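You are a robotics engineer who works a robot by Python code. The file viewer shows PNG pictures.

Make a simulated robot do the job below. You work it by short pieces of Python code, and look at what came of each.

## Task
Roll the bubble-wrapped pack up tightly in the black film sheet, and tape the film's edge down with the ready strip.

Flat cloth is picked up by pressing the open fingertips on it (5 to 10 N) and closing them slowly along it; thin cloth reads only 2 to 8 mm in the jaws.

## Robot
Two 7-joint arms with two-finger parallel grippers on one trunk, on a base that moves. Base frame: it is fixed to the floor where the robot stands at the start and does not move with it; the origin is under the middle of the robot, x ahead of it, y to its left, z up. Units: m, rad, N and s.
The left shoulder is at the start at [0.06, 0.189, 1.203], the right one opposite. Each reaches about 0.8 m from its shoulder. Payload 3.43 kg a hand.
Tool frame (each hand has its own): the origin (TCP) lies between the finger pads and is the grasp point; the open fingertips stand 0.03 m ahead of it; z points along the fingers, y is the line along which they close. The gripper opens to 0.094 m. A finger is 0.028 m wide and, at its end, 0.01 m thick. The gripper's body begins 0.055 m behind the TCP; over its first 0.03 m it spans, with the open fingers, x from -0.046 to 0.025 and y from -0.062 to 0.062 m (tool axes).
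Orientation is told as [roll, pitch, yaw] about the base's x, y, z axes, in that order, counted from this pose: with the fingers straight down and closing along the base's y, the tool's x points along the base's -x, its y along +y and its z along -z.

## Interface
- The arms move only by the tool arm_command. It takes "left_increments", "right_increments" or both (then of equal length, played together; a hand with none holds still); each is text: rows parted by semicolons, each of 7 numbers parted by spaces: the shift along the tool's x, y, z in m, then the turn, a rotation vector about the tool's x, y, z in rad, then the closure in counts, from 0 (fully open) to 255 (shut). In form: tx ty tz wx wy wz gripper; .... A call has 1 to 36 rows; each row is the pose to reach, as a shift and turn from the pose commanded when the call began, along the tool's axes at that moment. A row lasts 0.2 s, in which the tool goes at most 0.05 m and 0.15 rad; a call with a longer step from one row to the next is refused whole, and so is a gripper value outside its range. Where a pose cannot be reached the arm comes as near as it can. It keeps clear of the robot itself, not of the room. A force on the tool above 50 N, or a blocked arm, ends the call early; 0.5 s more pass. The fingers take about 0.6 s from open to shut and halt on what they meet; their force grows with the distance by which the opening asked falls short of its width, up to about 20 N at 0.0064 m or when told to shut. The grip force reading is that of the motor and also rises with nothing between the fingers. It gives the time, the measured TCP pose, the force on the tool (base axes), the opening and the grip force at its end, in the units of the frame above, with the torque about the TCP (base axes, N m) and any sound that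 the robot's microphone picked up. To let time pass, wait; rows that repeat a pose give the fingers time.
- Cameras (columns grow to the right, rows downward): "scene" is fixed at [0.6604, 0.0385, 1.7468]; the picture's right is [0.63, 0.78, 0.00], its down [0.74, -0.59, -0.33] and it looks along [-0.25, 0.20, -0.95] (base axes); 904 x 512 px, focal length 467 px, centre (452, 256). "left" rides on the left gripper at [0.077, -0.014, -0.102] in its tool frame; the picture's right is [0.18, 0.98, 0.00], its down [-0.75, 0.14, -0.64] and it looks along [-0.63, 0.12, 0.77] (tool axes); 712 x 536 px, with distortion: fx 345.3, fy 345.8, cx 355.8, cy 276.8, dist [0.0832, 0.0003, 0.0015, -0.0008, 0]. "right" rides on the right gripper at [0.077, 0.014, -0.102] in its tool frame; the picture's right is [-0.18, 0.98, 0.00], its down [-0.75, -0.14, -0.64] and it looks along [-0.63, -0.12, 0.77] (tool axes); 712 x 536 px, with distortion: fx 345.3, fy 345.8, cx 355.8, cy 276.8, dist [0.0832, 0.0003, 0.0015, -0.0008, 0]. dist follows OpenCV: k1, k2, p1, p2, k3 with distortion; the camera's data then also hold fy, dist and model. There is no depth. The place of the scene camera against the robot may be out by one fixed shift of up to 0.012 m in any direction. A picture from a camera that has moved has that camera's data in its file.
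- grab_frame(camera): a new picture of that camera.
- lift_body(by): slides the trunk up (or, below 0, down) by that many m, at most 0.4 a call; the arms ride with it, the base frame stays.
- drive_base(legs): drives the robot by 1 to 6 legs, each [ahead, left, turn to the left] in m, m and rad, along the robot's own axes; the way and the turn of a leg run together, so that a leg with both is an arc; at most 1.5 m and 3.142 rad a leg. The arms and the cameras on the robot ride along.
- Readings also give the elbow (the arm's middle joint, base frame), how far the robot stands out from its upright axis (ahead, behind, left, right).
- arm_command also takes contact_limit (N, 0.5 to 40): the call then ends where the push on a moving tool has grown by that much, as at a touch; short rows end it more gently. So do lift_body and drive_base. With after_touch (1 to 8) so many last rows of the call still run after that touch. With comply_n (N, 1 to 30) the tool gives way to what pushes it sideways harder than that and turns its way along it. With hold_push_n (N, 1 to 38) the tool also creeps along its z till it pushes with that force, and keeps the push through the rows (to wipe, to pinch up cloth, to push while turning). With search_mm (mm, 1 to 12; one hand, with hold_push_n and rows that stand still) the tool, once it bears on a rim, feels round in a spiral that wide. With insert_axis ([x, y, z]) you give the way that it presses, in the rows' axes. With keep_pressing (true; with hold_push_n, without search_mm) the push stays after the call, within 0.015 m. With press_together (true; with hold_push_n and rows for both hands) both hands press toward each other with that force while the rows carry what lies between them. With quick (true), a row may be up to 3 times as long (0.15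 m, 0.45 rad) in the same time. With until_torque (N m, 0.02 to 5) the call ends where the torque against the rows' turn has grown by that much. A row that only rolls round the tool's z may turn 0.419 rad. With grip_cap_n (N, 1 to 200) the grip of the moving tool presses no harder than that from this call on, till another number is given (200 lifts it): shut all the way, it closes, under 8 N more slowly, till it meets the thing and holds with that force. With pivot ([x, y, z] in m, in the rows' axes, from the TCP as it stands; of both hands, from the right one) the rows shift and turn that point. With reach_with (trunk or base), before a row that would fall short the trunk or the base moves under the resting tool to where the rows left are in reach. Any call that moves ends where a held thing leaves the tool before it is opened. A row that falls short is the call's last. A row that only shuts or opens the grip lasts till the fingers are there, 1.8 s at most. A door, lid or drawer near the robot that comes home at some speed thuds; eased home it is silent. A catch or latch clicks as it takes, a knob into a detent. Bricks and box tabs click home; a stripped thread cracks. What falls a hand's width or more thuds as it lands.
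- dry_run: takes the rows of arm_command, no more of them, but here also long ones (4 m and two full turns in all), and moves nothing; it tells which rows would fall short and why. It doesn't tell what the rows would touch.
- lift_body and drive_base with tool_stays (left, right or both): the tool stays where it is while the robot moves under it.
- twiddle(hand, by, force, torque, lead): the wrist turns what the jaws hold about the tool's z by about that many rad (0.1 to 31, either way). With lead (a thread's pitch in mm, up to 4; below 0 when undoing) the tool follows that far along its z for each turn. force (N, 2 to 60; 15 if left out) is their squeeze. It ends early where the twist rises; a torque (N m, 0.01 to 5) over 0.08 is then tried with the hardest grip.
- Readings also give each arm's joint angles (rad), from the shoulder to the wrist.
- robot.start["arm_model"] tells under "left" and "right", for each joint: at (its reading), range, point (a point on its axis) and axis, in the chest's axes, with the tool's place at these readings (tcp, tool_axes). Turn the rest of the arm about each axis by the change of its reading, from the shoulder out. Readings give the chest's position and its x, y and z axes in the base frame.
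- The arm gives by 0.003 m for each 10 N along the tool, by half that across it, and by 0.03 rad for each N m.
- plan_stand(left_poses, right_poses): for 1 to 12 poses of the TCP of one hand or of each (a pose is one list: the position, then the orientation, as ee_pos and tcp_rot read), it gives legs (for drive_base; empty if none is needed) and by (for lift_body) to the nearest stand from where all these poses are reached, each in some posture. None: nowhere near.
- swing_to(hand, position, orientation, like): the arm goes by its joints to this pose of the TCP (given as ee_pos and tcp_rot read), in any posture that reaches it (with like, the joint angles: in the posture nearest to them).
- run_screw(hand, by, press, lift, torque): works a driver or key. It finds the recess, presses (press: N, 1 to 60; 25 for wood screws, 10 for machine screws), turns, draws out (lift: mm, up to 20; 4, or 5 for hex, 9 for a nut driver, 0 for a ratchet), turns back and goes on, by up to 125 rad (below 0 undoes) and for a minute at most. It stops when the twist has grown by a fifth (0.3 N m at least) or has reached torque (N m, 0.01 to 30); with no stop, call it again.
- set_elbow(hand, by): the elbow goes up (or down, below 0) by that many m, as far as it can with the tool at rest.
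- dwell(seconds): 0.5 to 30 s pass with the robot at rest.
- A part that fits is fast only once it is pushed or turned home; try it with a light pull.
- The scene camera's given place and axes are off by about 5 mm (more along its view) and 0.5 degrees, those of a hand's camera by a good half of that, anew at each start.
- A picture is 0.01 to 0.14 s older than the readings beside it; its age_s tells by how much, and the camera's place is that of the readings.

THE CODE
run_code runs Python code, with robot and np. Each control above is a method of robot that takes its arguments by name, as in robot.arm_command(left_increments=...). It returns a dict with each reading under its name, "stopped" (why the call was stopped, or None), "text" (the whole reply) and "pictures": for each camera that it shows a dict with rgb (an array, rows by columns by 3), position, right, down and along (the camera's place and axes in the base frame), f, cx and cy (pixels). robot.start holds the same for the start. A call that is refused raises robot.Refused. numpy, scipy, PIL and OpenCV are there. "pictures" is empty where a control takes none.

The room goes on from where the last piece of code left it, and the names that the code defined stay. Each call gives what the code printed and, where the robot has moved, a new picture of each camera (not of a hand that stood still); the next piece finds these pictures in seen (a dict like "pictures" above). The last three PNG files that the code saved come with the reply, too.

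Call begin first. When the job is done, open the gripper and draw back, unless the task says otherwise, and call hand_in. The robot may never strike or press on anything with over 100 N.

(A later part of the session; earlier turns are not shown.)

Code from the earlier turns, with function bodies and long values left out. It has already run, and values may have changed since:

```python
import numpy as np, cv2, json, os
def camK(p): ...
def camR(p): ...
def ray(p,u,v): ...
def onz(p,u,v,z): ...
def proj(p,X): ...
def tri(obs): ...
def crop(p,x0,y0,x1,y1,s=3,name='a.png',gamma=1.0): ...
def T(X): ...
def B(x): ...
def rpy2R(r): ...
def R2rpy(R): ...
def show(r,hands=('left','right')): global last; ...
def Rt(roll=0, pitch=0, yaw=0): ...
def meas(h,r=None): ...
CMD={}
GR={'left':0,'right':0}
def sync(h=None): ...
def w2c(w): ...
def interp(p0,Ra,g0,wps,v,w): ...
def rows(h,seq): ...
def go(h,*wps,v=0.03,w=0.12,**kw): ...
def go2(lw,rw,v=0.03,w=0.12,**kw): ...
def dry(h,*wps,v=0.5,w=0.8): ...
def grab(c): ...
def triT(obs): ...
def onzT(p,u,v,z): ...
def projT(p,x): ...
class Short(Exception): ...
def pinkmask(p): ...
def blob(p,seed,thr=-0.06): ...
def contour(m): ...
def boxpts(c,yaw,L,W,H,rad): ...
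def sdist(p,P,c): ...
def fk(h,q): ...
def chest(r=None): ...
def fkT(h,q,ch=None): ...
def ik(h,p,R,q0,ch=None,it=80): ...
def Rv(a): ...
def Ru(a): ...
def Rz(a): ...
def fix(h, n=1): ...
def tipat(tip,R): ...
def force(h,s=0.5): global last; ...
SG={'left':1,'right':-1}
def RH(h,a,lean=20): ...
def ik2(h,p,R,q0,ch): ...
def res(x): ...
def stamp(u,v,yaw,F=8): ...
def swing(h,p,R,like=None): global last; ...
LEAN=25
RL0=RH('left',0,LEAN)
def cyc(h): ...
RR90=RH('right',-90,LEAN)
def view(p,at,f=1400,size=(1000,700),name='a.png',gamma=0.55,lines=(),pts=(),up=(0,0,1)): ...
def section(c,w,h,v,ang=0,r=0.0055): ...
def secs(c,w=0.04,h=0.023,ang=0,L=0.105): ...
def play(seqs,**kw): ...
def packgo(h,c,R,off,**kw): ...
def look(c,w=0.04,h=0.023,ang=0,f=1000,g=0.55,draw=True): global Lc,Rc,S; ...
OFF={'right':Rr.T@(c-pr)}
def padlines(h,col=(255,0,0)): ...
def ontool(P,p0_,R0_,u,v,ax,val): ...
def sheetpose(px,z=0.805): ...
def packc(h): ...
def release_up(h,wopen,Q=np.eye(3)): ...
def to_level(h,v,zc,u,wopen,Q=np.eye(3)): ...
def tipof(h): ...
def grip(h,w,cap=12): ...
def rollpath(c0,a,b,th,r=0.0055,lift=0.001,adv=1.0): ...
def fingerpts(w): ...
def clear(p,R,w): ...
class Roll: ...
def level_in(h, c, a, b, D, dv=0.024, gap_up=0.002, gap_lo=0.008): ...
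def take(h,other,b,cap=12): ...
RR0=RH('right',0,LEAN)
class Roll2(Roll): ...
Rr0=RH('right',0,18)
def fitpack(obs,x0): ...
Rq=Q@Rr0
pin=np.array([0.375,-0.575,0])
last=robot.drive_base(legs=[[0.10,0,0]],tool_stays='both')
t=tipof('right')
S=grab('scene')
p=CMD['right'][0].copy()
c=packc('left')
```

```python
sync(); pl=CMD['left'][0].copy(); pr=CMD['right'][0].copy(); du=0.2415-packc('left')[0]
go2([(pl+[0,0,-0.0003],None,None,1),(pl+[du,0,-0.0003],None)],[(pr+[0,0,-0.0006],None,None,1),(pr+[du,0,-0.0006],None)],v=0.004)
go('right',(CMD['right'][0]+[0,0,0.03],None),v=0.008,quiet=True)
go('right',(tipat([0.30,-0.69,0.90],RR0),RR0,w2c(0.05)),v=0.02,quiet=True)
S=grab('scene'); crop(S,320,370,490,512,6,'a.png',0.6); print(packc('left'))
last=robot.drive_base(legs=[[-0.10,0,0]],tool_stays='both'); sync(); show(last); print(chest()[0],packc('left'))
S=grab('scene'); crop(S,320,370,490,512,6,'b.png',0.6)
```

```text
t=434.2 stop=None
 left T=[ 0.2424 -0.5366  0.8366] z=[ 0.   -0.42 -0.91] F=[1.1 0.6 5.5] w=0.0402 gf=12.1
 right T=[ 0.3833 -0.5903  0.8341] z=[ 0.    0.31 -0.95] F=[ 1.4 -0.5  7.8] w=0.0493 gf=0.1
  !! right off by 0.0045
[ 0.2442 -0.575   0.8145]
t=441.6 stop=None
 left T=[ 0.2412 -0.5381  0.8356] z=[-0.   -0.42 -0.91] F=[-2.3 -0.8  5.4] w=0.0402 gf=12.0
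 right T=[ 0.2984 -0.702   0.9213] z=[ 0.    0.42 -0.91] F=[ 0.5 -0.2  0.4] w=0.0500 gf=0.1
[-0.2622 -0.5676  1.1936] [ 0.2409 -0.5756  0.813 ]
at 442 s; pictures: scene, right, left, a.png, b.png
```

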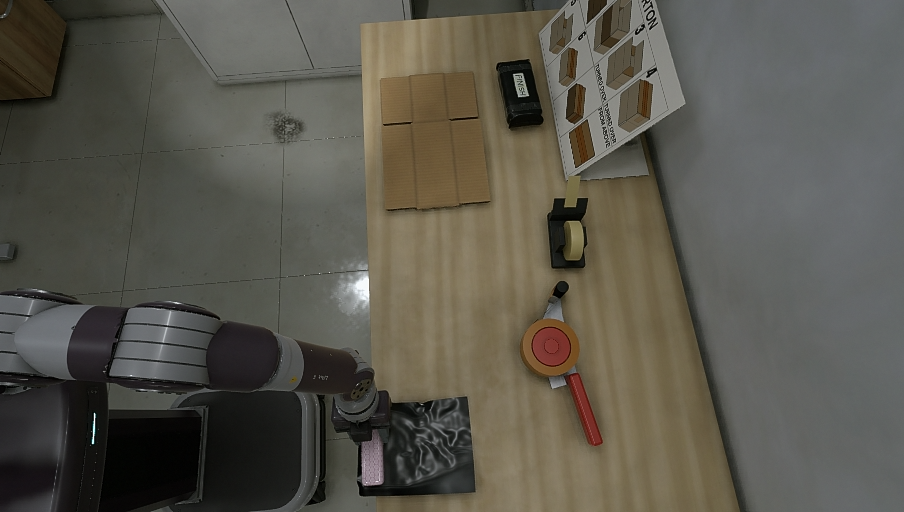

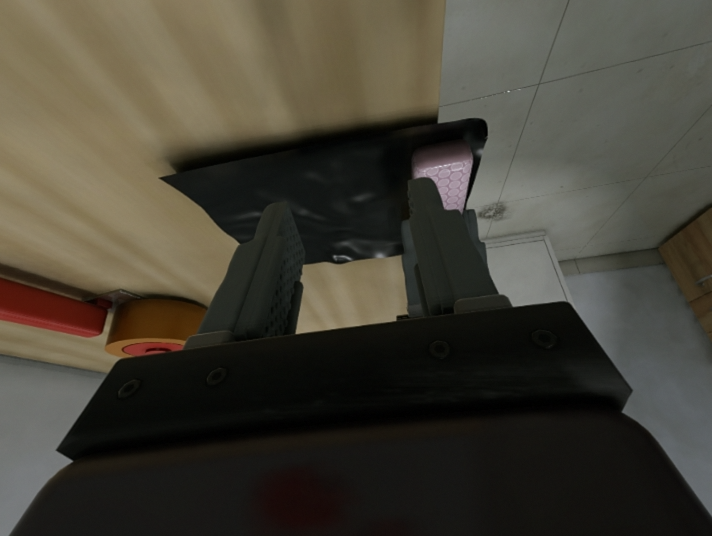

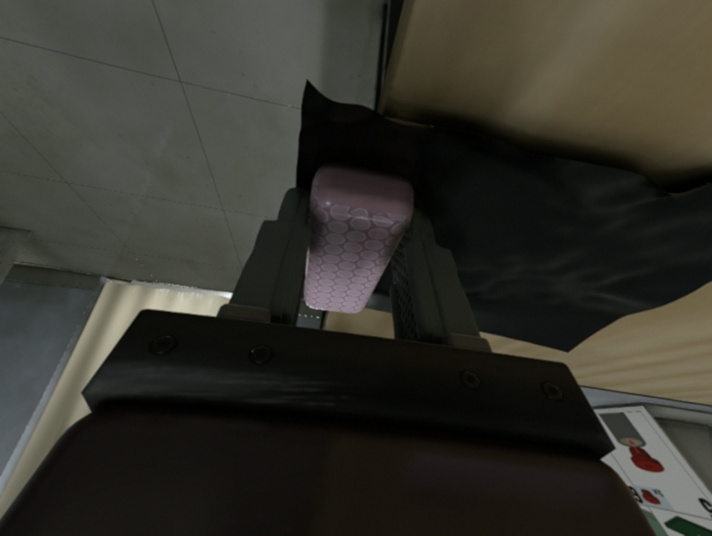

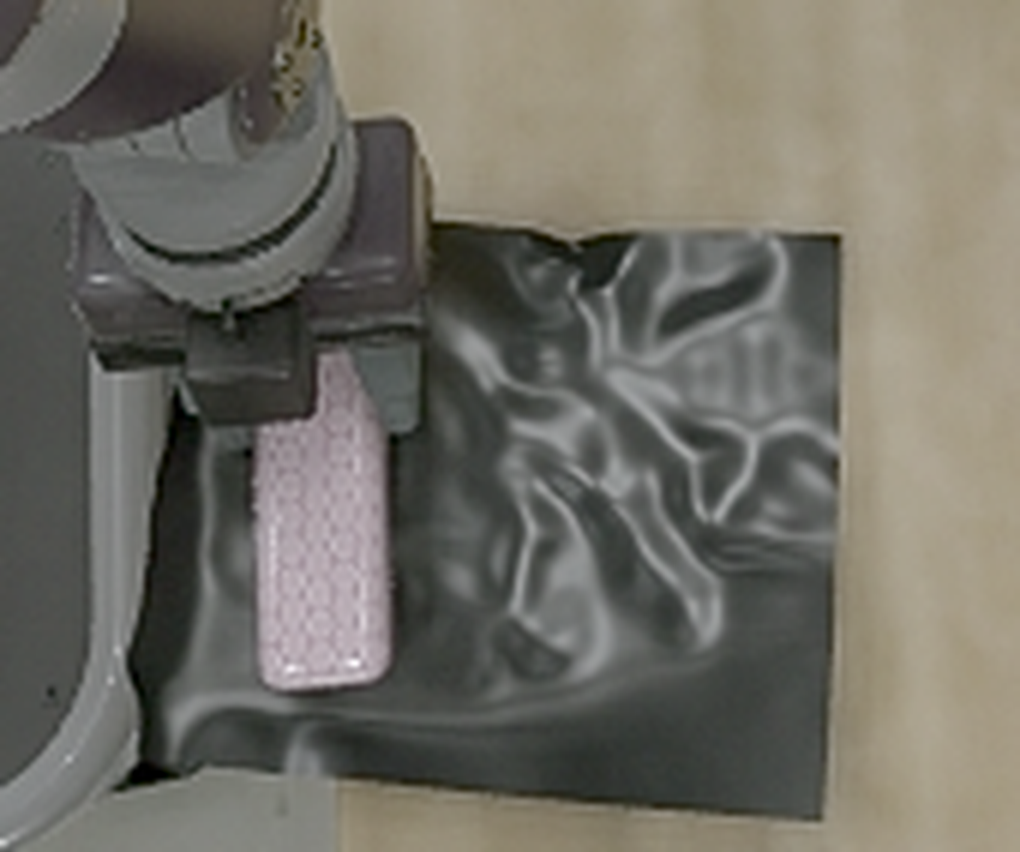

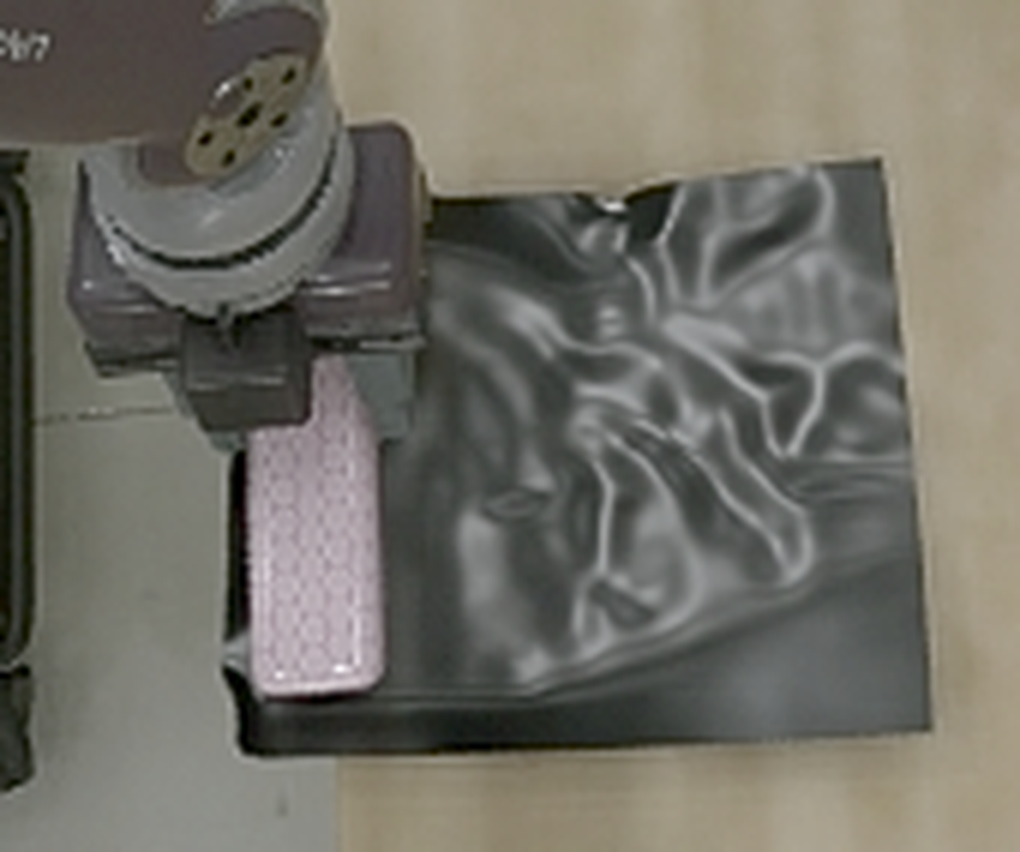

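```python
Sa=S
c=packc('left')
R45=RH('right',-45,LEAN)
go('right',(tipat([0.25,-0.68,0.90],RR0),RR0),v=0.02,quiet=True)
level_in('right',c,0.0195,0.012,0.0135,gap_up=0.008,gap_lo=0.010)
print(packc('left'))
va,vb=look(packc('left'),draw=False,g=0.45)
```

```text
right tip [ 0.2354 -0.602   0.8127] want [ 0.2345 -0.5996  0.812 ]
[ 0.2412 -0.5755  0.8129]
at 451 s; pictures: scene, right, a.png, b.png, c.png
```

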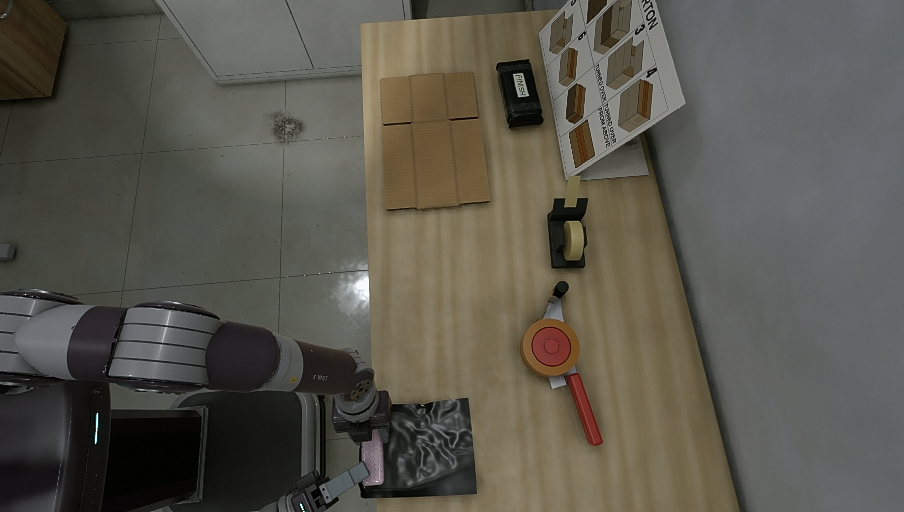

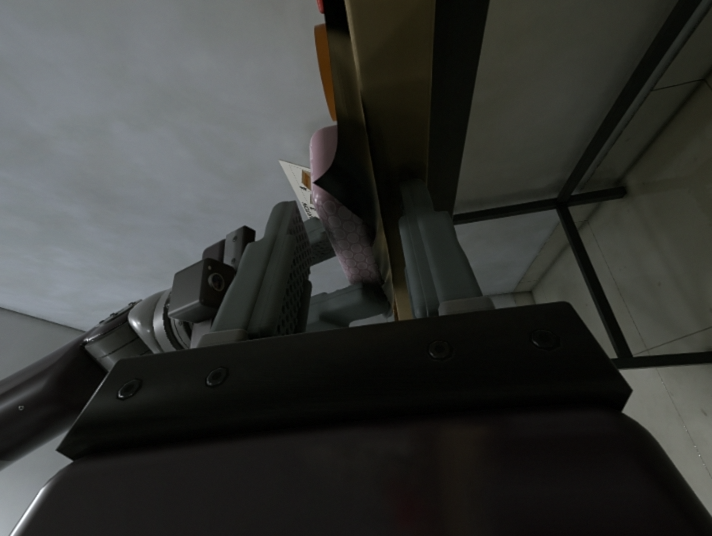

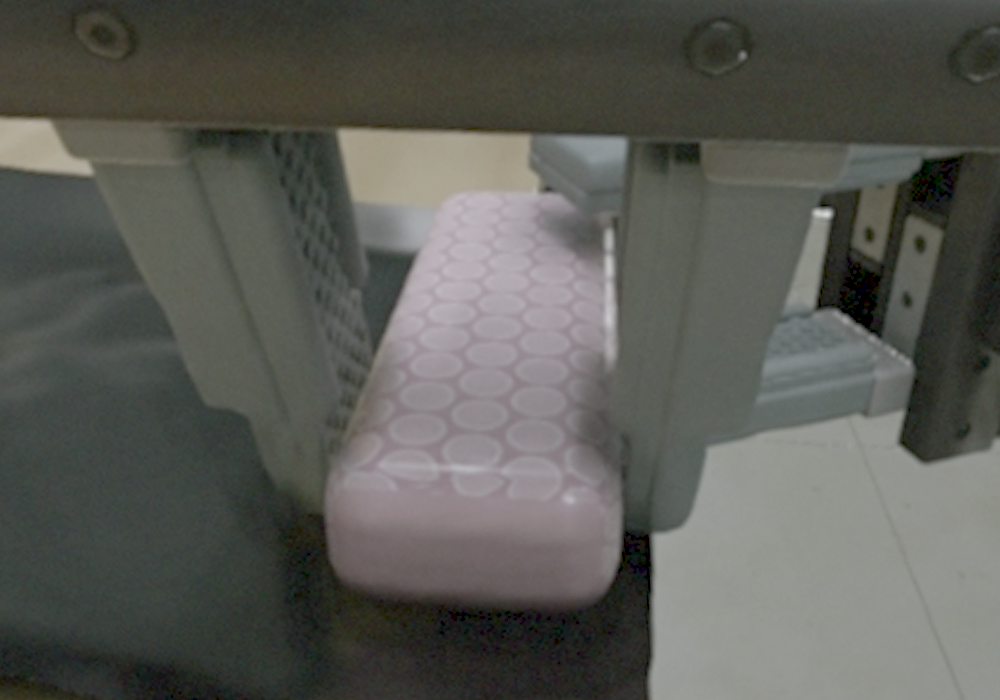

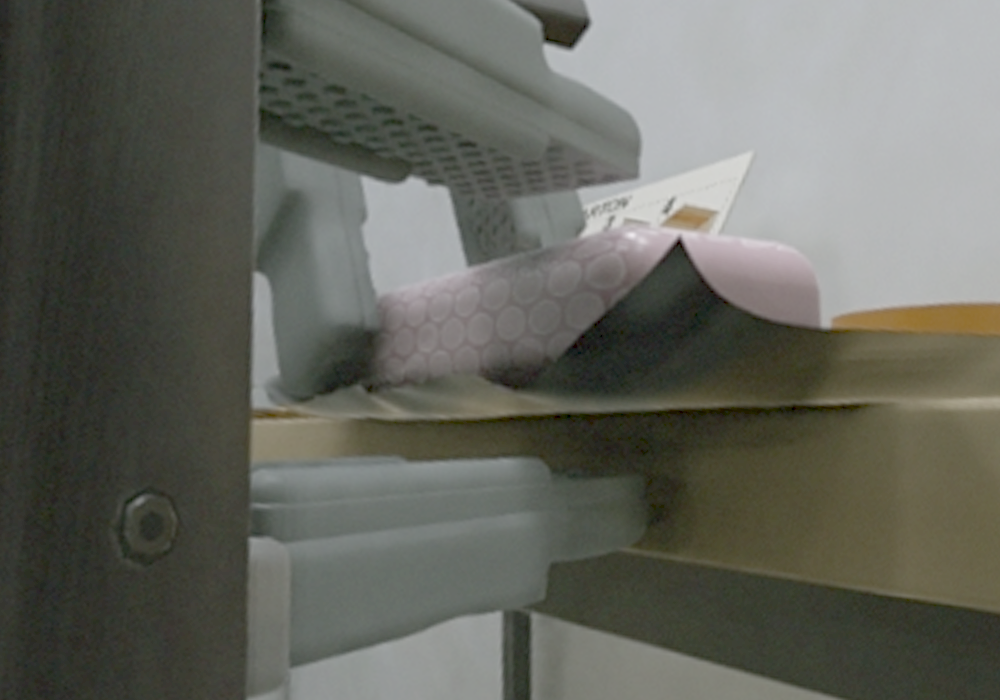

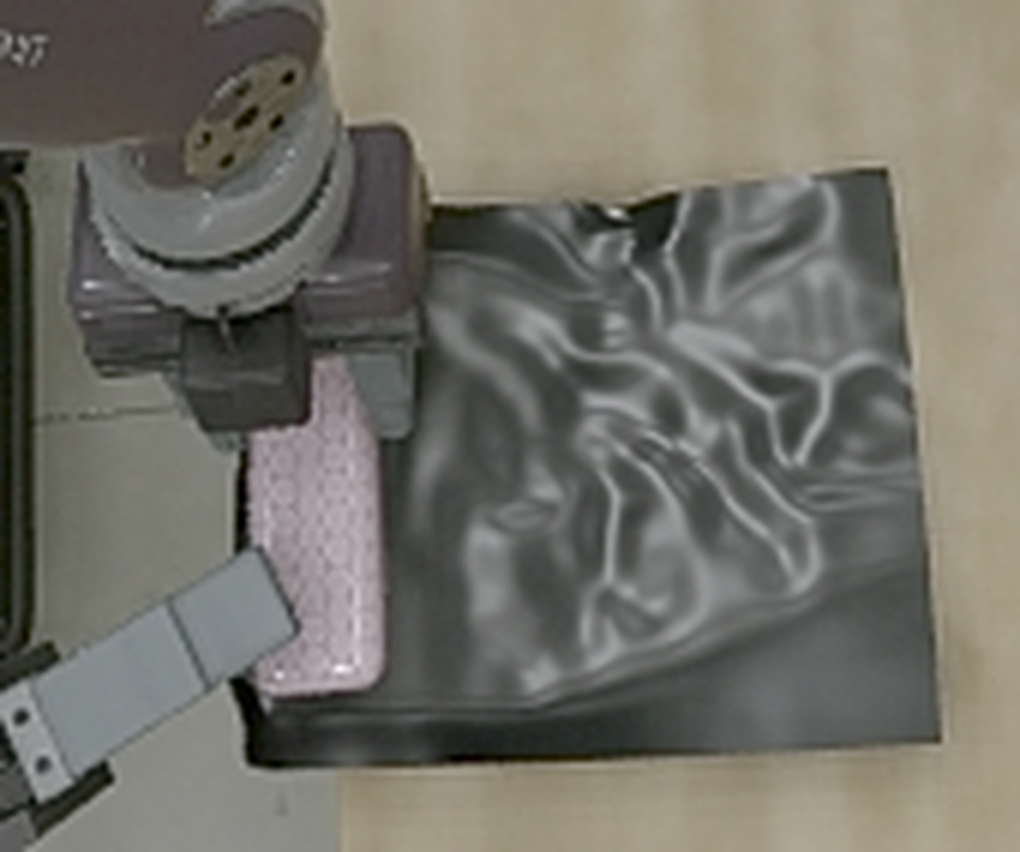

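```python
take('right','left',0.012)
release_up('left',0.054)
sync('right'); c=packc('right')
packgo('right',[0.2385,c[1],0.8135],RR90,OFF['right'],v=0.002,quiet=True)
c=packc('right'); print(c)
level_in('left',c,0.0195,0.012,0.0155,gap_up=0.008,gap_lo=0.010)
take('left','right',0.012)
va,vb=look(packc('left'),draw=False,g=0.45)
```

```text
t=458.9 stop=None
 right T=[ 0.2075 -0.6138  0.8108] z=[ 0.91  0.42 -0.  ] F=[ 0.3 -0.2 -0.8] w=0.0247 gf=11.8
[ 0.2408 -0.5754  0.8148]
left tip [ 0.2359 -0.5502  0.8131] want [ 0.2345 -0.5514  0.8138]
t=479.2 stop=None
 left T=[ 0.2076 -0.5371  0.8156] z=[ 0.91 -0.42 -0.  ] F=[-0.8 -0.2 -1.3] w=0.0247 gf=11.7
at 479 s; pictures: scene, right, left, a.png, b.png, c.png
```

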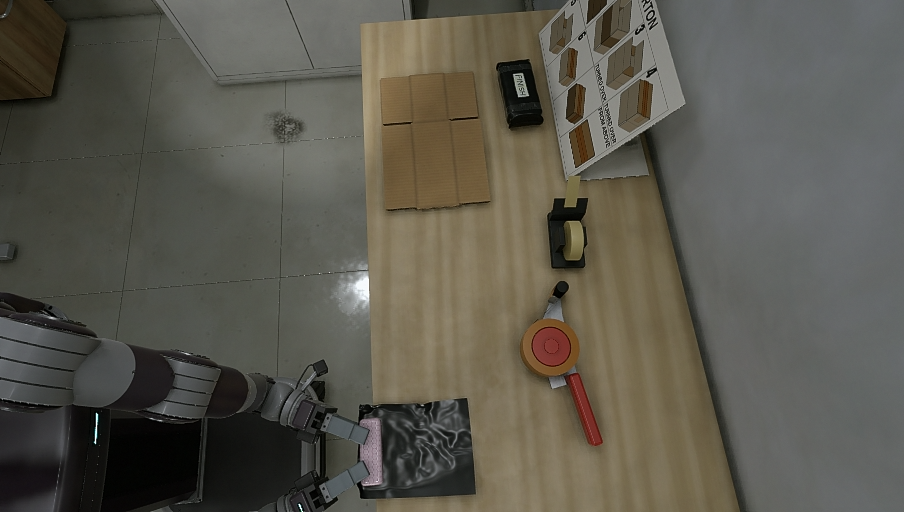

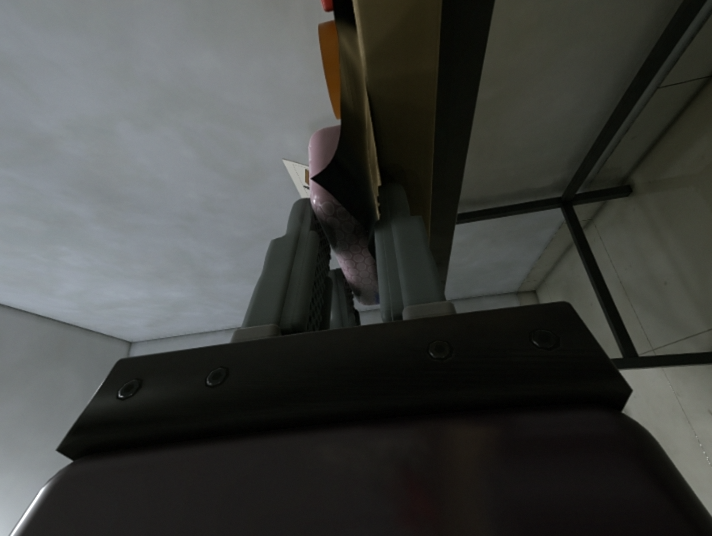

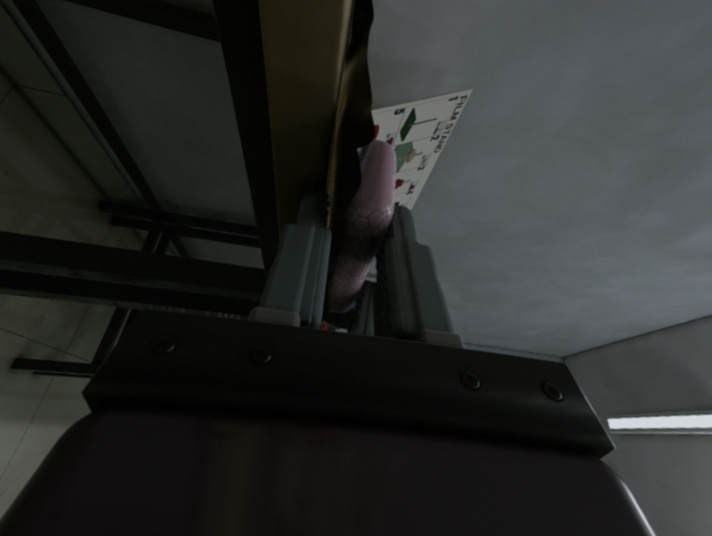

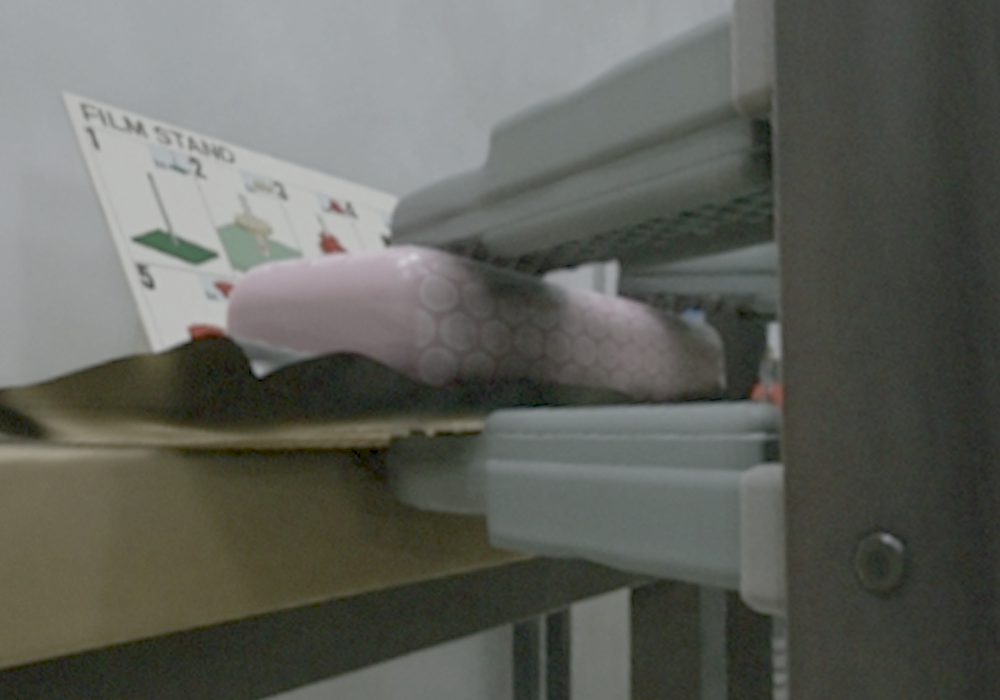

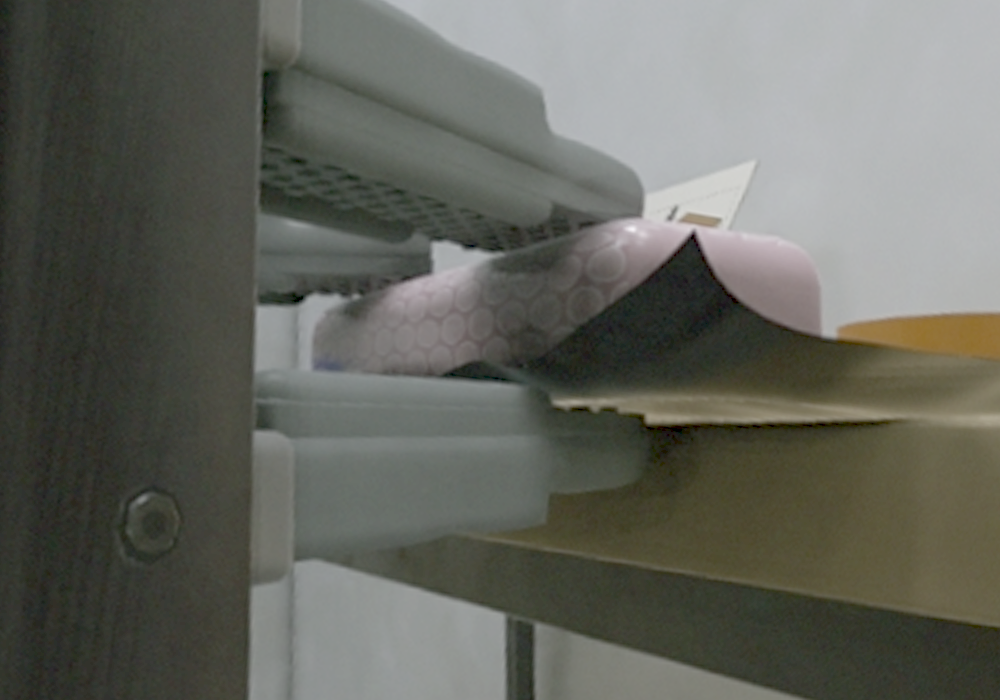

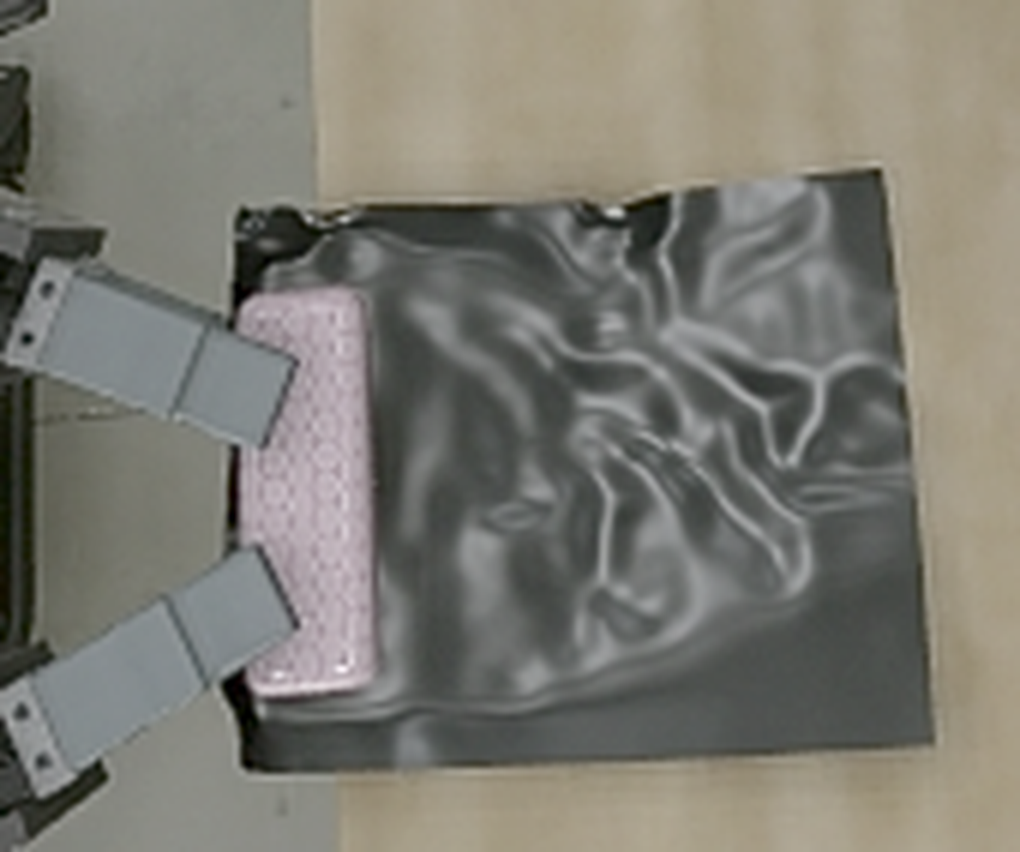

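```python
def rollpath2(c0,a,b,th,r=0.0055,lift=0.0005,adv=1.0):
    if th<=90: return rollpath(c0,a,b,th,r,lift,adv)
    c1=rollpath(c0,a,b,90,r,lift,adv); return rollpath(c1,b,a,th-90,r,lift,adv)
class Roll3(Roll):
    def pose(s,h,th,d=(0,0,0)):
        c=rollpath2(s.c0,s.a,s.b,th,**s.kw)+d
        c[2]+=max(0,1-th/15)*(s.c0[2]-rollpath2(s.c0,s.a,s.b,0,**s.kw)[2])
        p,R=s.P[h]; return c+Rv(th)@(p-s.c0),Rv(th)@R
    def check(s,w): print({th:float(round(min(clear(*s.pose(h,th),w) for h in s.h),4)) for th in range(0,151,15)})
ro=Roll3(['left','right'],0.020,0.012); ro.check(0.025)
for h in ro.h:
    print(h,robot.dry_run(**{h+'_increments':rows(h,[(*ro.pose(h,t),GR[h]) for t in range(5,146,5)])})['text'])
```

```text
{0: 0.0023, 15: 0.0041, 30: 0.0051, 45: 0.0056, 60: 0.0113, 75: 0.0166, 90: 0.021, 105: 0.0164, 120: 0.0111, 135: 0.0055, 150: 0.0}
left left hand would fall short: row 24, 25, 26, 27, 28, 29 (row 24: the arm is stretched; short by 0.008 m and 0.14 rad; no clear posture reaches the last pose from here; it does with the base 0.2 m ahead and 0.0 to the left; with reach_with the robot looks for a place from which the rows are in reach)
right right hand would fall short: row 24, 25, 26, 27, 28, 29 (row 24: the arm is stretched; short by 0.006 m and 0.105 rad; no clear posture reaches the last pose from here; it does with the base 0.2 m ahead and 0.0 to the left; with reach_with the robot looks for a place from which the rows are in reach)
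at 481 s; pictures: scene
```

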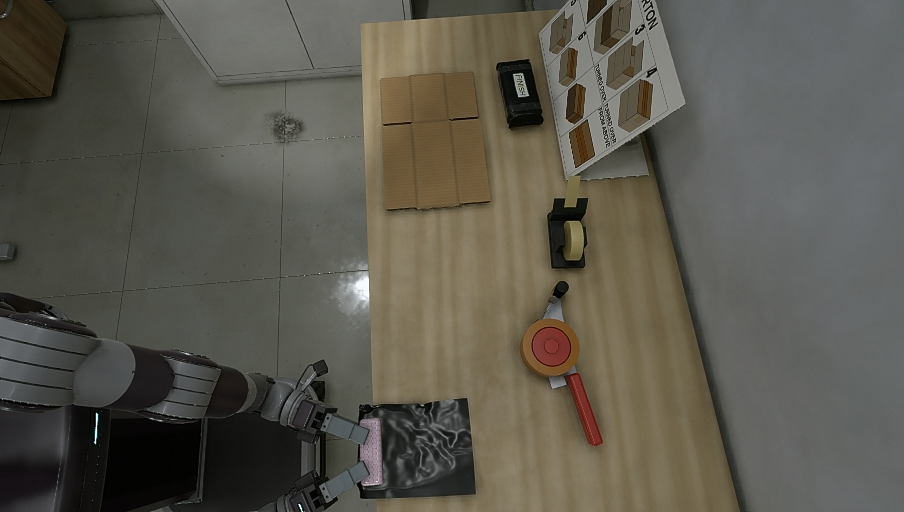

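```python
ro.to(90,d=(-0.002,0,0))
va,vb=look(packc('left'),draw=False,g=0.45)
release_up('left',0.036)
sync('right'); go('right',(CMD['right'][0]+[0,0,0.003],None),v=0.002,quiet=True)
last=robot.drive_base(legs=[[0.17,0,0]],tool_stays='both'); sync(); show(last); print(chest()[0],packc('right'))
print(last['left_joint angles'],last['right_joint angles'])
```

```text
t=489.8 stop=None
 left T=[ 0.2695 -0.5393  0.8532] z=[-0.   -0.41 -0.91] F=[-1.8  1.3 -2.1] w=0.0247 gf=11.4
 right T=[ 0.2669 -0.6147  0.8546] z=[ 0.01  0.42 -0.91] F=[ 1.4 -0.8  2.3] w=0.0247 gf=11.8
[array([ 0.269 , -0.5776,  0.8199]), array([ 0.2677, -0.5765,  0.821 ])]
t=504.9 stop=None
 left T=[ 0.258  -0.4856  0.8954] z=[-0.01 -0.42 -0.91] F=[-0.5  0.  -0.5] w=0.0366 gf=0.1
 right T=[ 0.2662 -0.6129  0.8585] z=[ 0.01  0.42 -0.91] F=[ 0.1  0.1 -0.5] w=0.0247 gf=11.7
[-0.0901 -0.5663  1.1947] [ 0.2668 -0.5748  0.8248]
[-0.072, 0.707, 0.415, 2.033, -1.475, -0.435, -0.035] [-0.188, 0.799, 0.482, 1.892, -1.292, -0.442, -0.087]
at 505 s; pictures: scene, right, left, a.png, b.png, c.png
```

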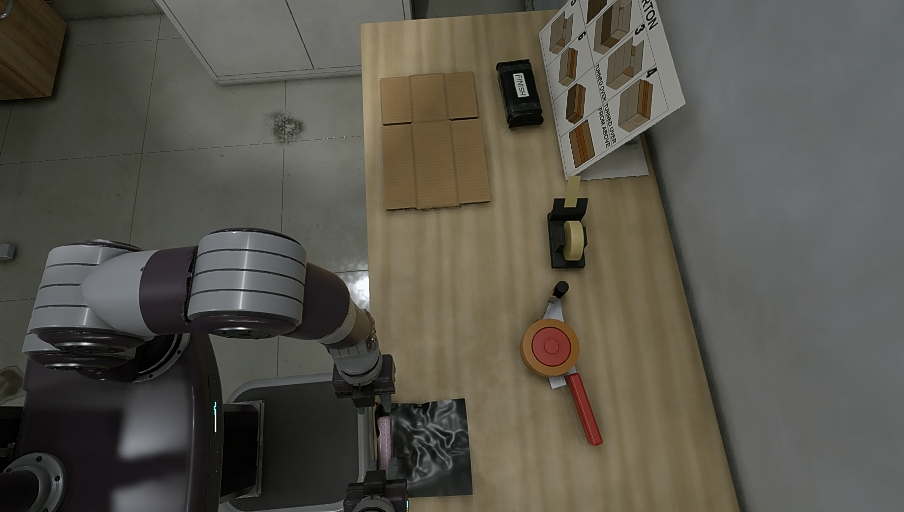

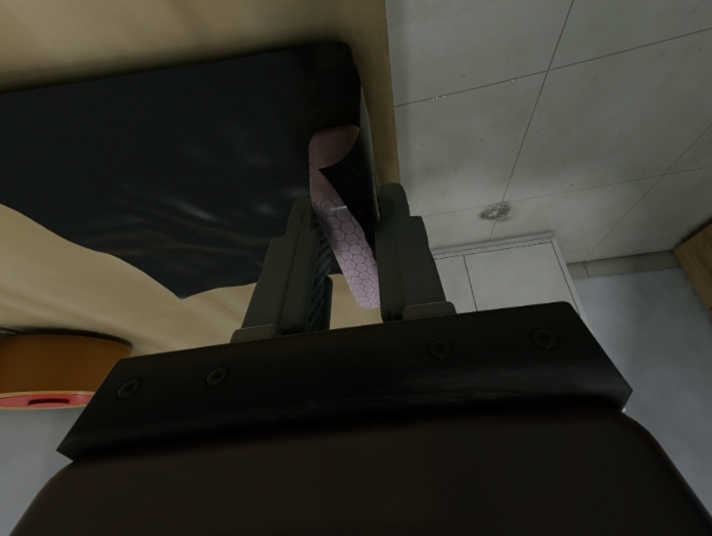

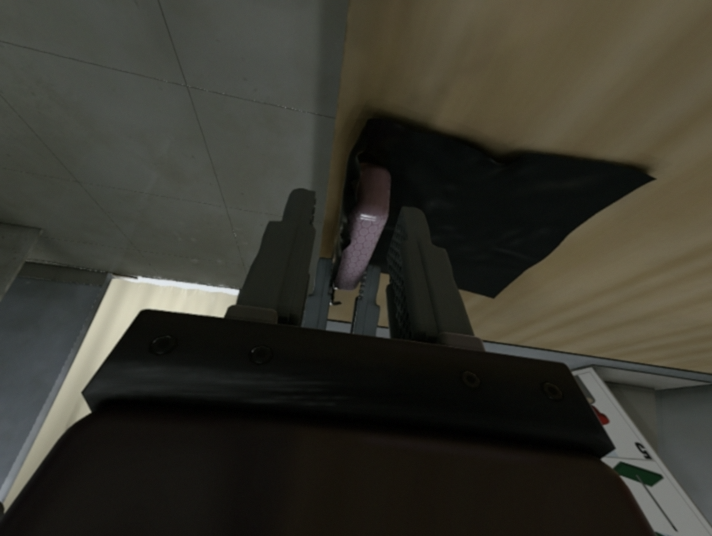

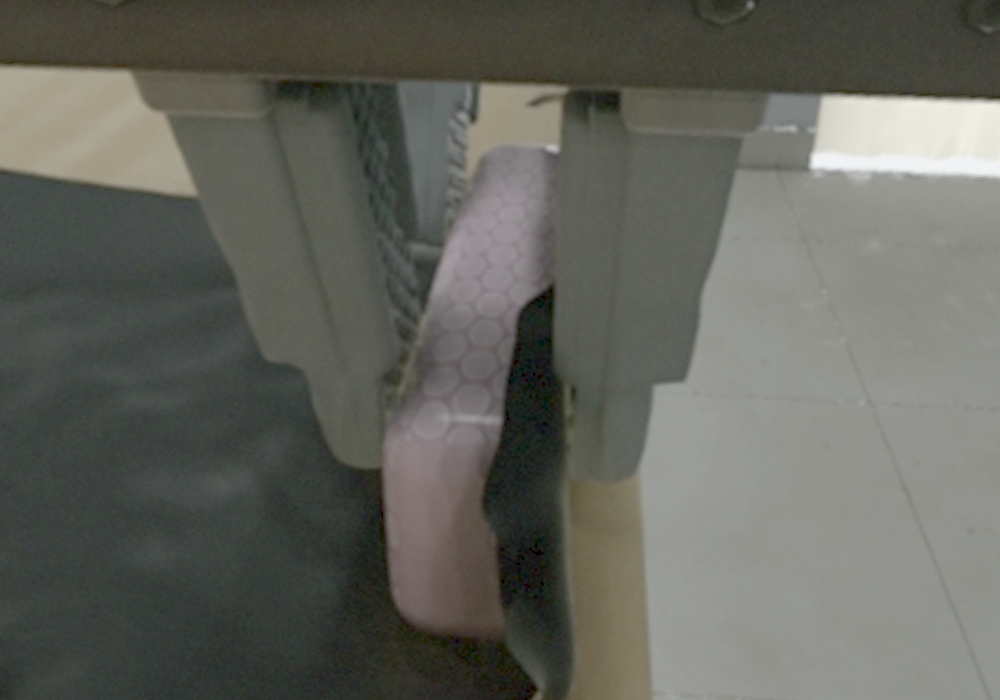

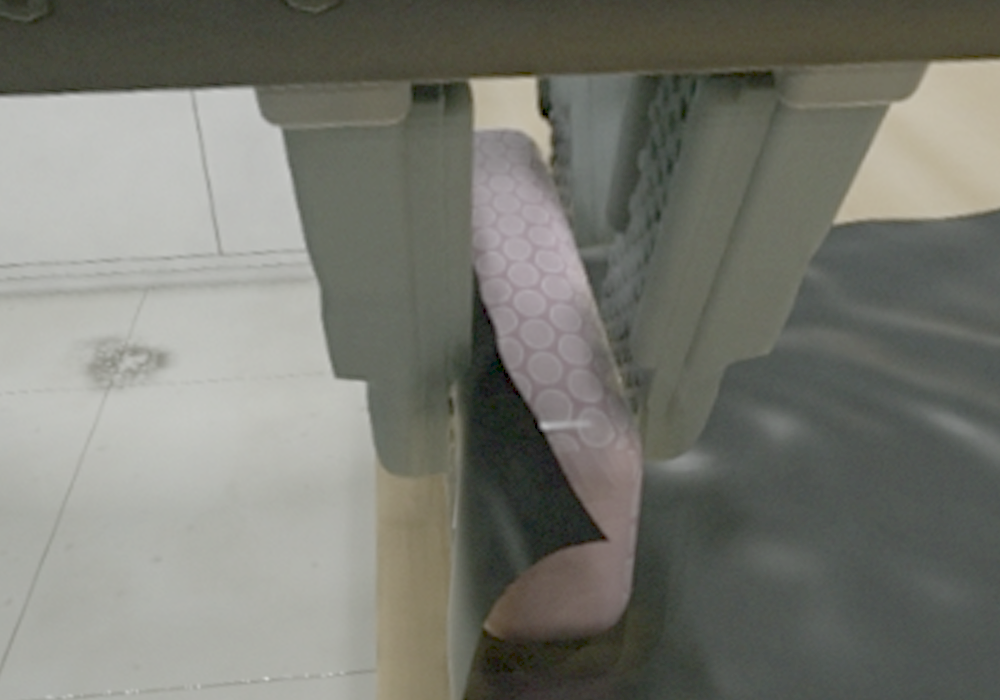

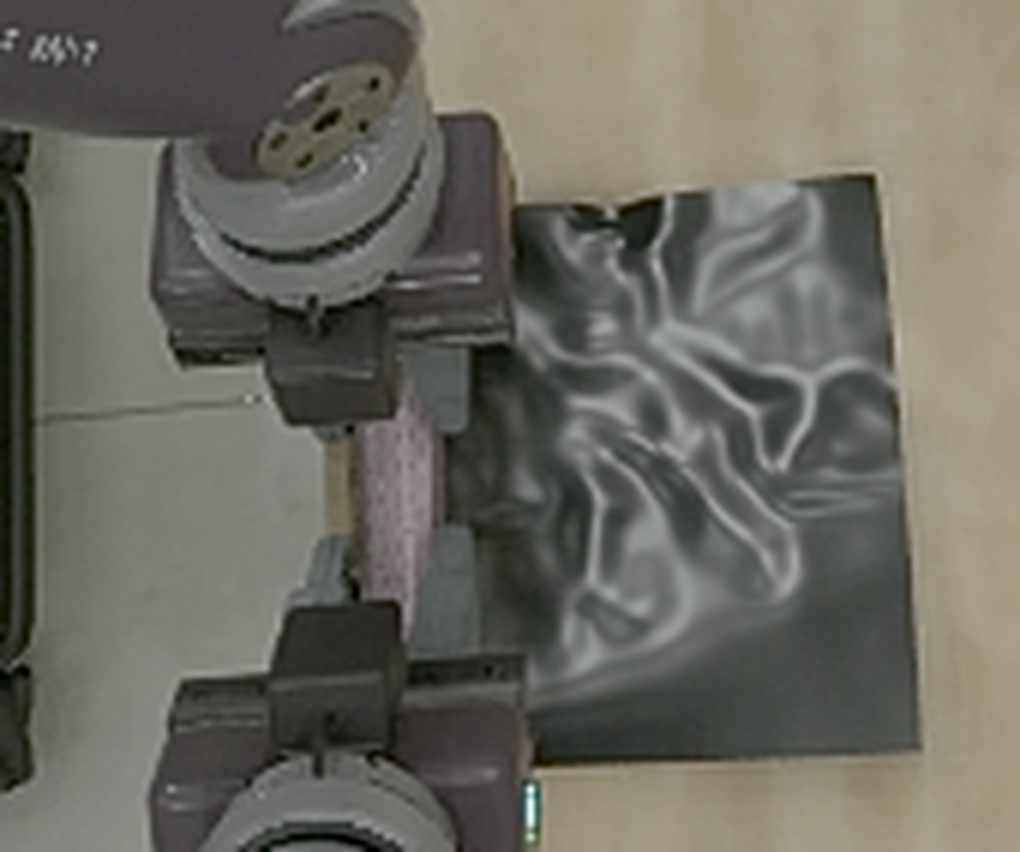

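```python
packgo('right',[0.265,-0.576,0.8215],RR0,OFF['right'],v=0.002,quiet=True)
def regrip_top(h,other,half,D,b,wopen,cap=12,dv=0.025):
    s=SG[h]; c=packc(other); R=RH(h,0,LEAN); tip=c+[0,s*dv,b-D]
    go(h,(tipat(tip+[0,s*0.012,0.035],R),R,w2c(wopen)),v=0.015,quiet=True); fix(h)
    go(h,(tipat(tip,R),R),v=0.005,contact_limit=4,quiet=True)
    c=packc(other); p=CMD[h][0].copy(); p[0]+=c[0]-tipof(h)[0]
    go(h,(p,None,None,1),quiet=True); grip(h,2*half,cap)
    c=packc(other); p_,R_=meas(h); OFF[h]=R_.T@(c-p_); OFF[h][1]=0
regrip_top('left','right',0.012,0.0135,0.020,0.046)
ro=Roll3(['left','right'],0.012,0.020); print(ro.c0); ro.check(0.025)
for h in ro.h:
    sync(h); print(h,robot.dry_run(**{h+'_increments':rows(h,[(*ro.pose(h,t),GR[h]) for t in range(5,61,5)])})['text'])
```

```text
t=520.3 stop=None
 left T=[ 0.2642 -0.5384  0.8551] z=[-0.   -0.42 -0.91] F=[ 0.1 -0.5 -1.2] w=0.0249 gf=12.0
[ 0.2642 -0.5765  0.8216]
{0: 0.0219, 15: 0.0169, 30: 0.0117, 45: 0.0061, 60: 0.0006, 75: -0.0179, 90: -0.0423, 105: -0.0705, 120: -0.0934, 135: -0.1096, 150: -0.0873}
left every row is in reach
right every row is in reach
at 520 s; pictures: scene, right, left
```

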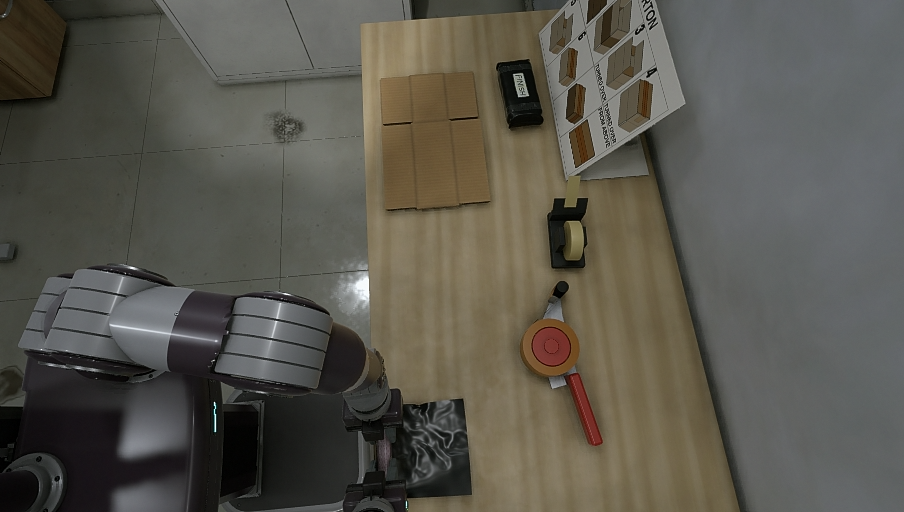

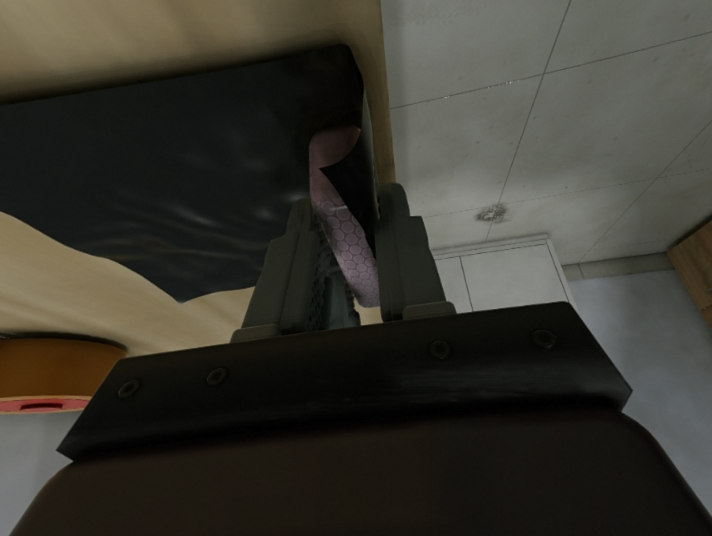

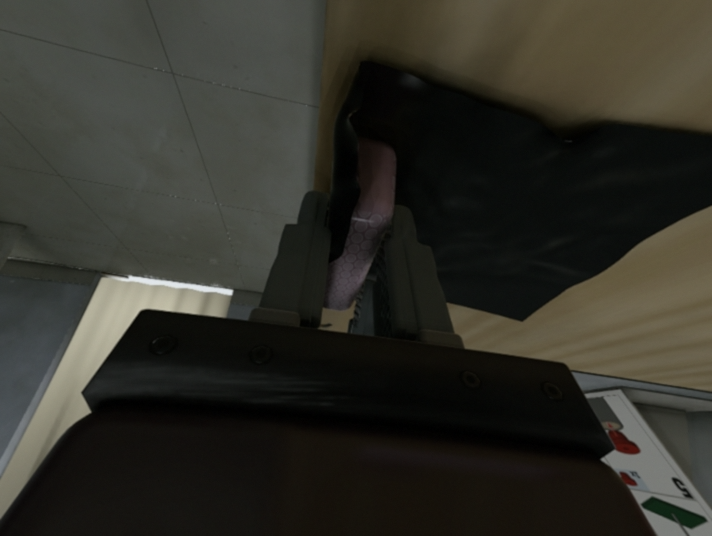

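```python
ro.to(50,d=(-0.003,0,0))
va,vb=look(packc('left'),draw=False,g=0.45)
def pull_out(h,w0,dw=0.006,dist=0.03,v=0.008):
    sync(h); p,R=CMD[h]; up=R[:,1]*np.sign(R[2,1])
    go(h,(p+up*dw*0.15,None,w2c(w0+dw),2),(None,None,None,1),(p+up*dw*0.15-R[:,2]*dist,None),v=v,grip_cap_n=200,quiet=True)
pull_out('left',0.025)
go('left',(CMD['left'][0]+[0,0.03,0.04],None),v=0.02,quiet=True)
```

```text
t=526.4 stop=None
 left T=[ 0.3055 -0.5381  0.8418] z=[-0.69 -0.42 -0.58] F=[-0.6 -0.5  0. ] w=0.0249 gf=11.9
 right T=[ 0.3057 -0.6144  0.8407] z=[-0.69  0.42 -0.58] F=[ 0.3 -0.4  0.2] w=0.0247 gf=11.6
[array([ 0.2797, -0.5761,  0.8201]), array([ 0.2799, -0.5762,  0.8191])]
at 531 s; pictures: scene, right, left, a.png, b.png, c.png
```

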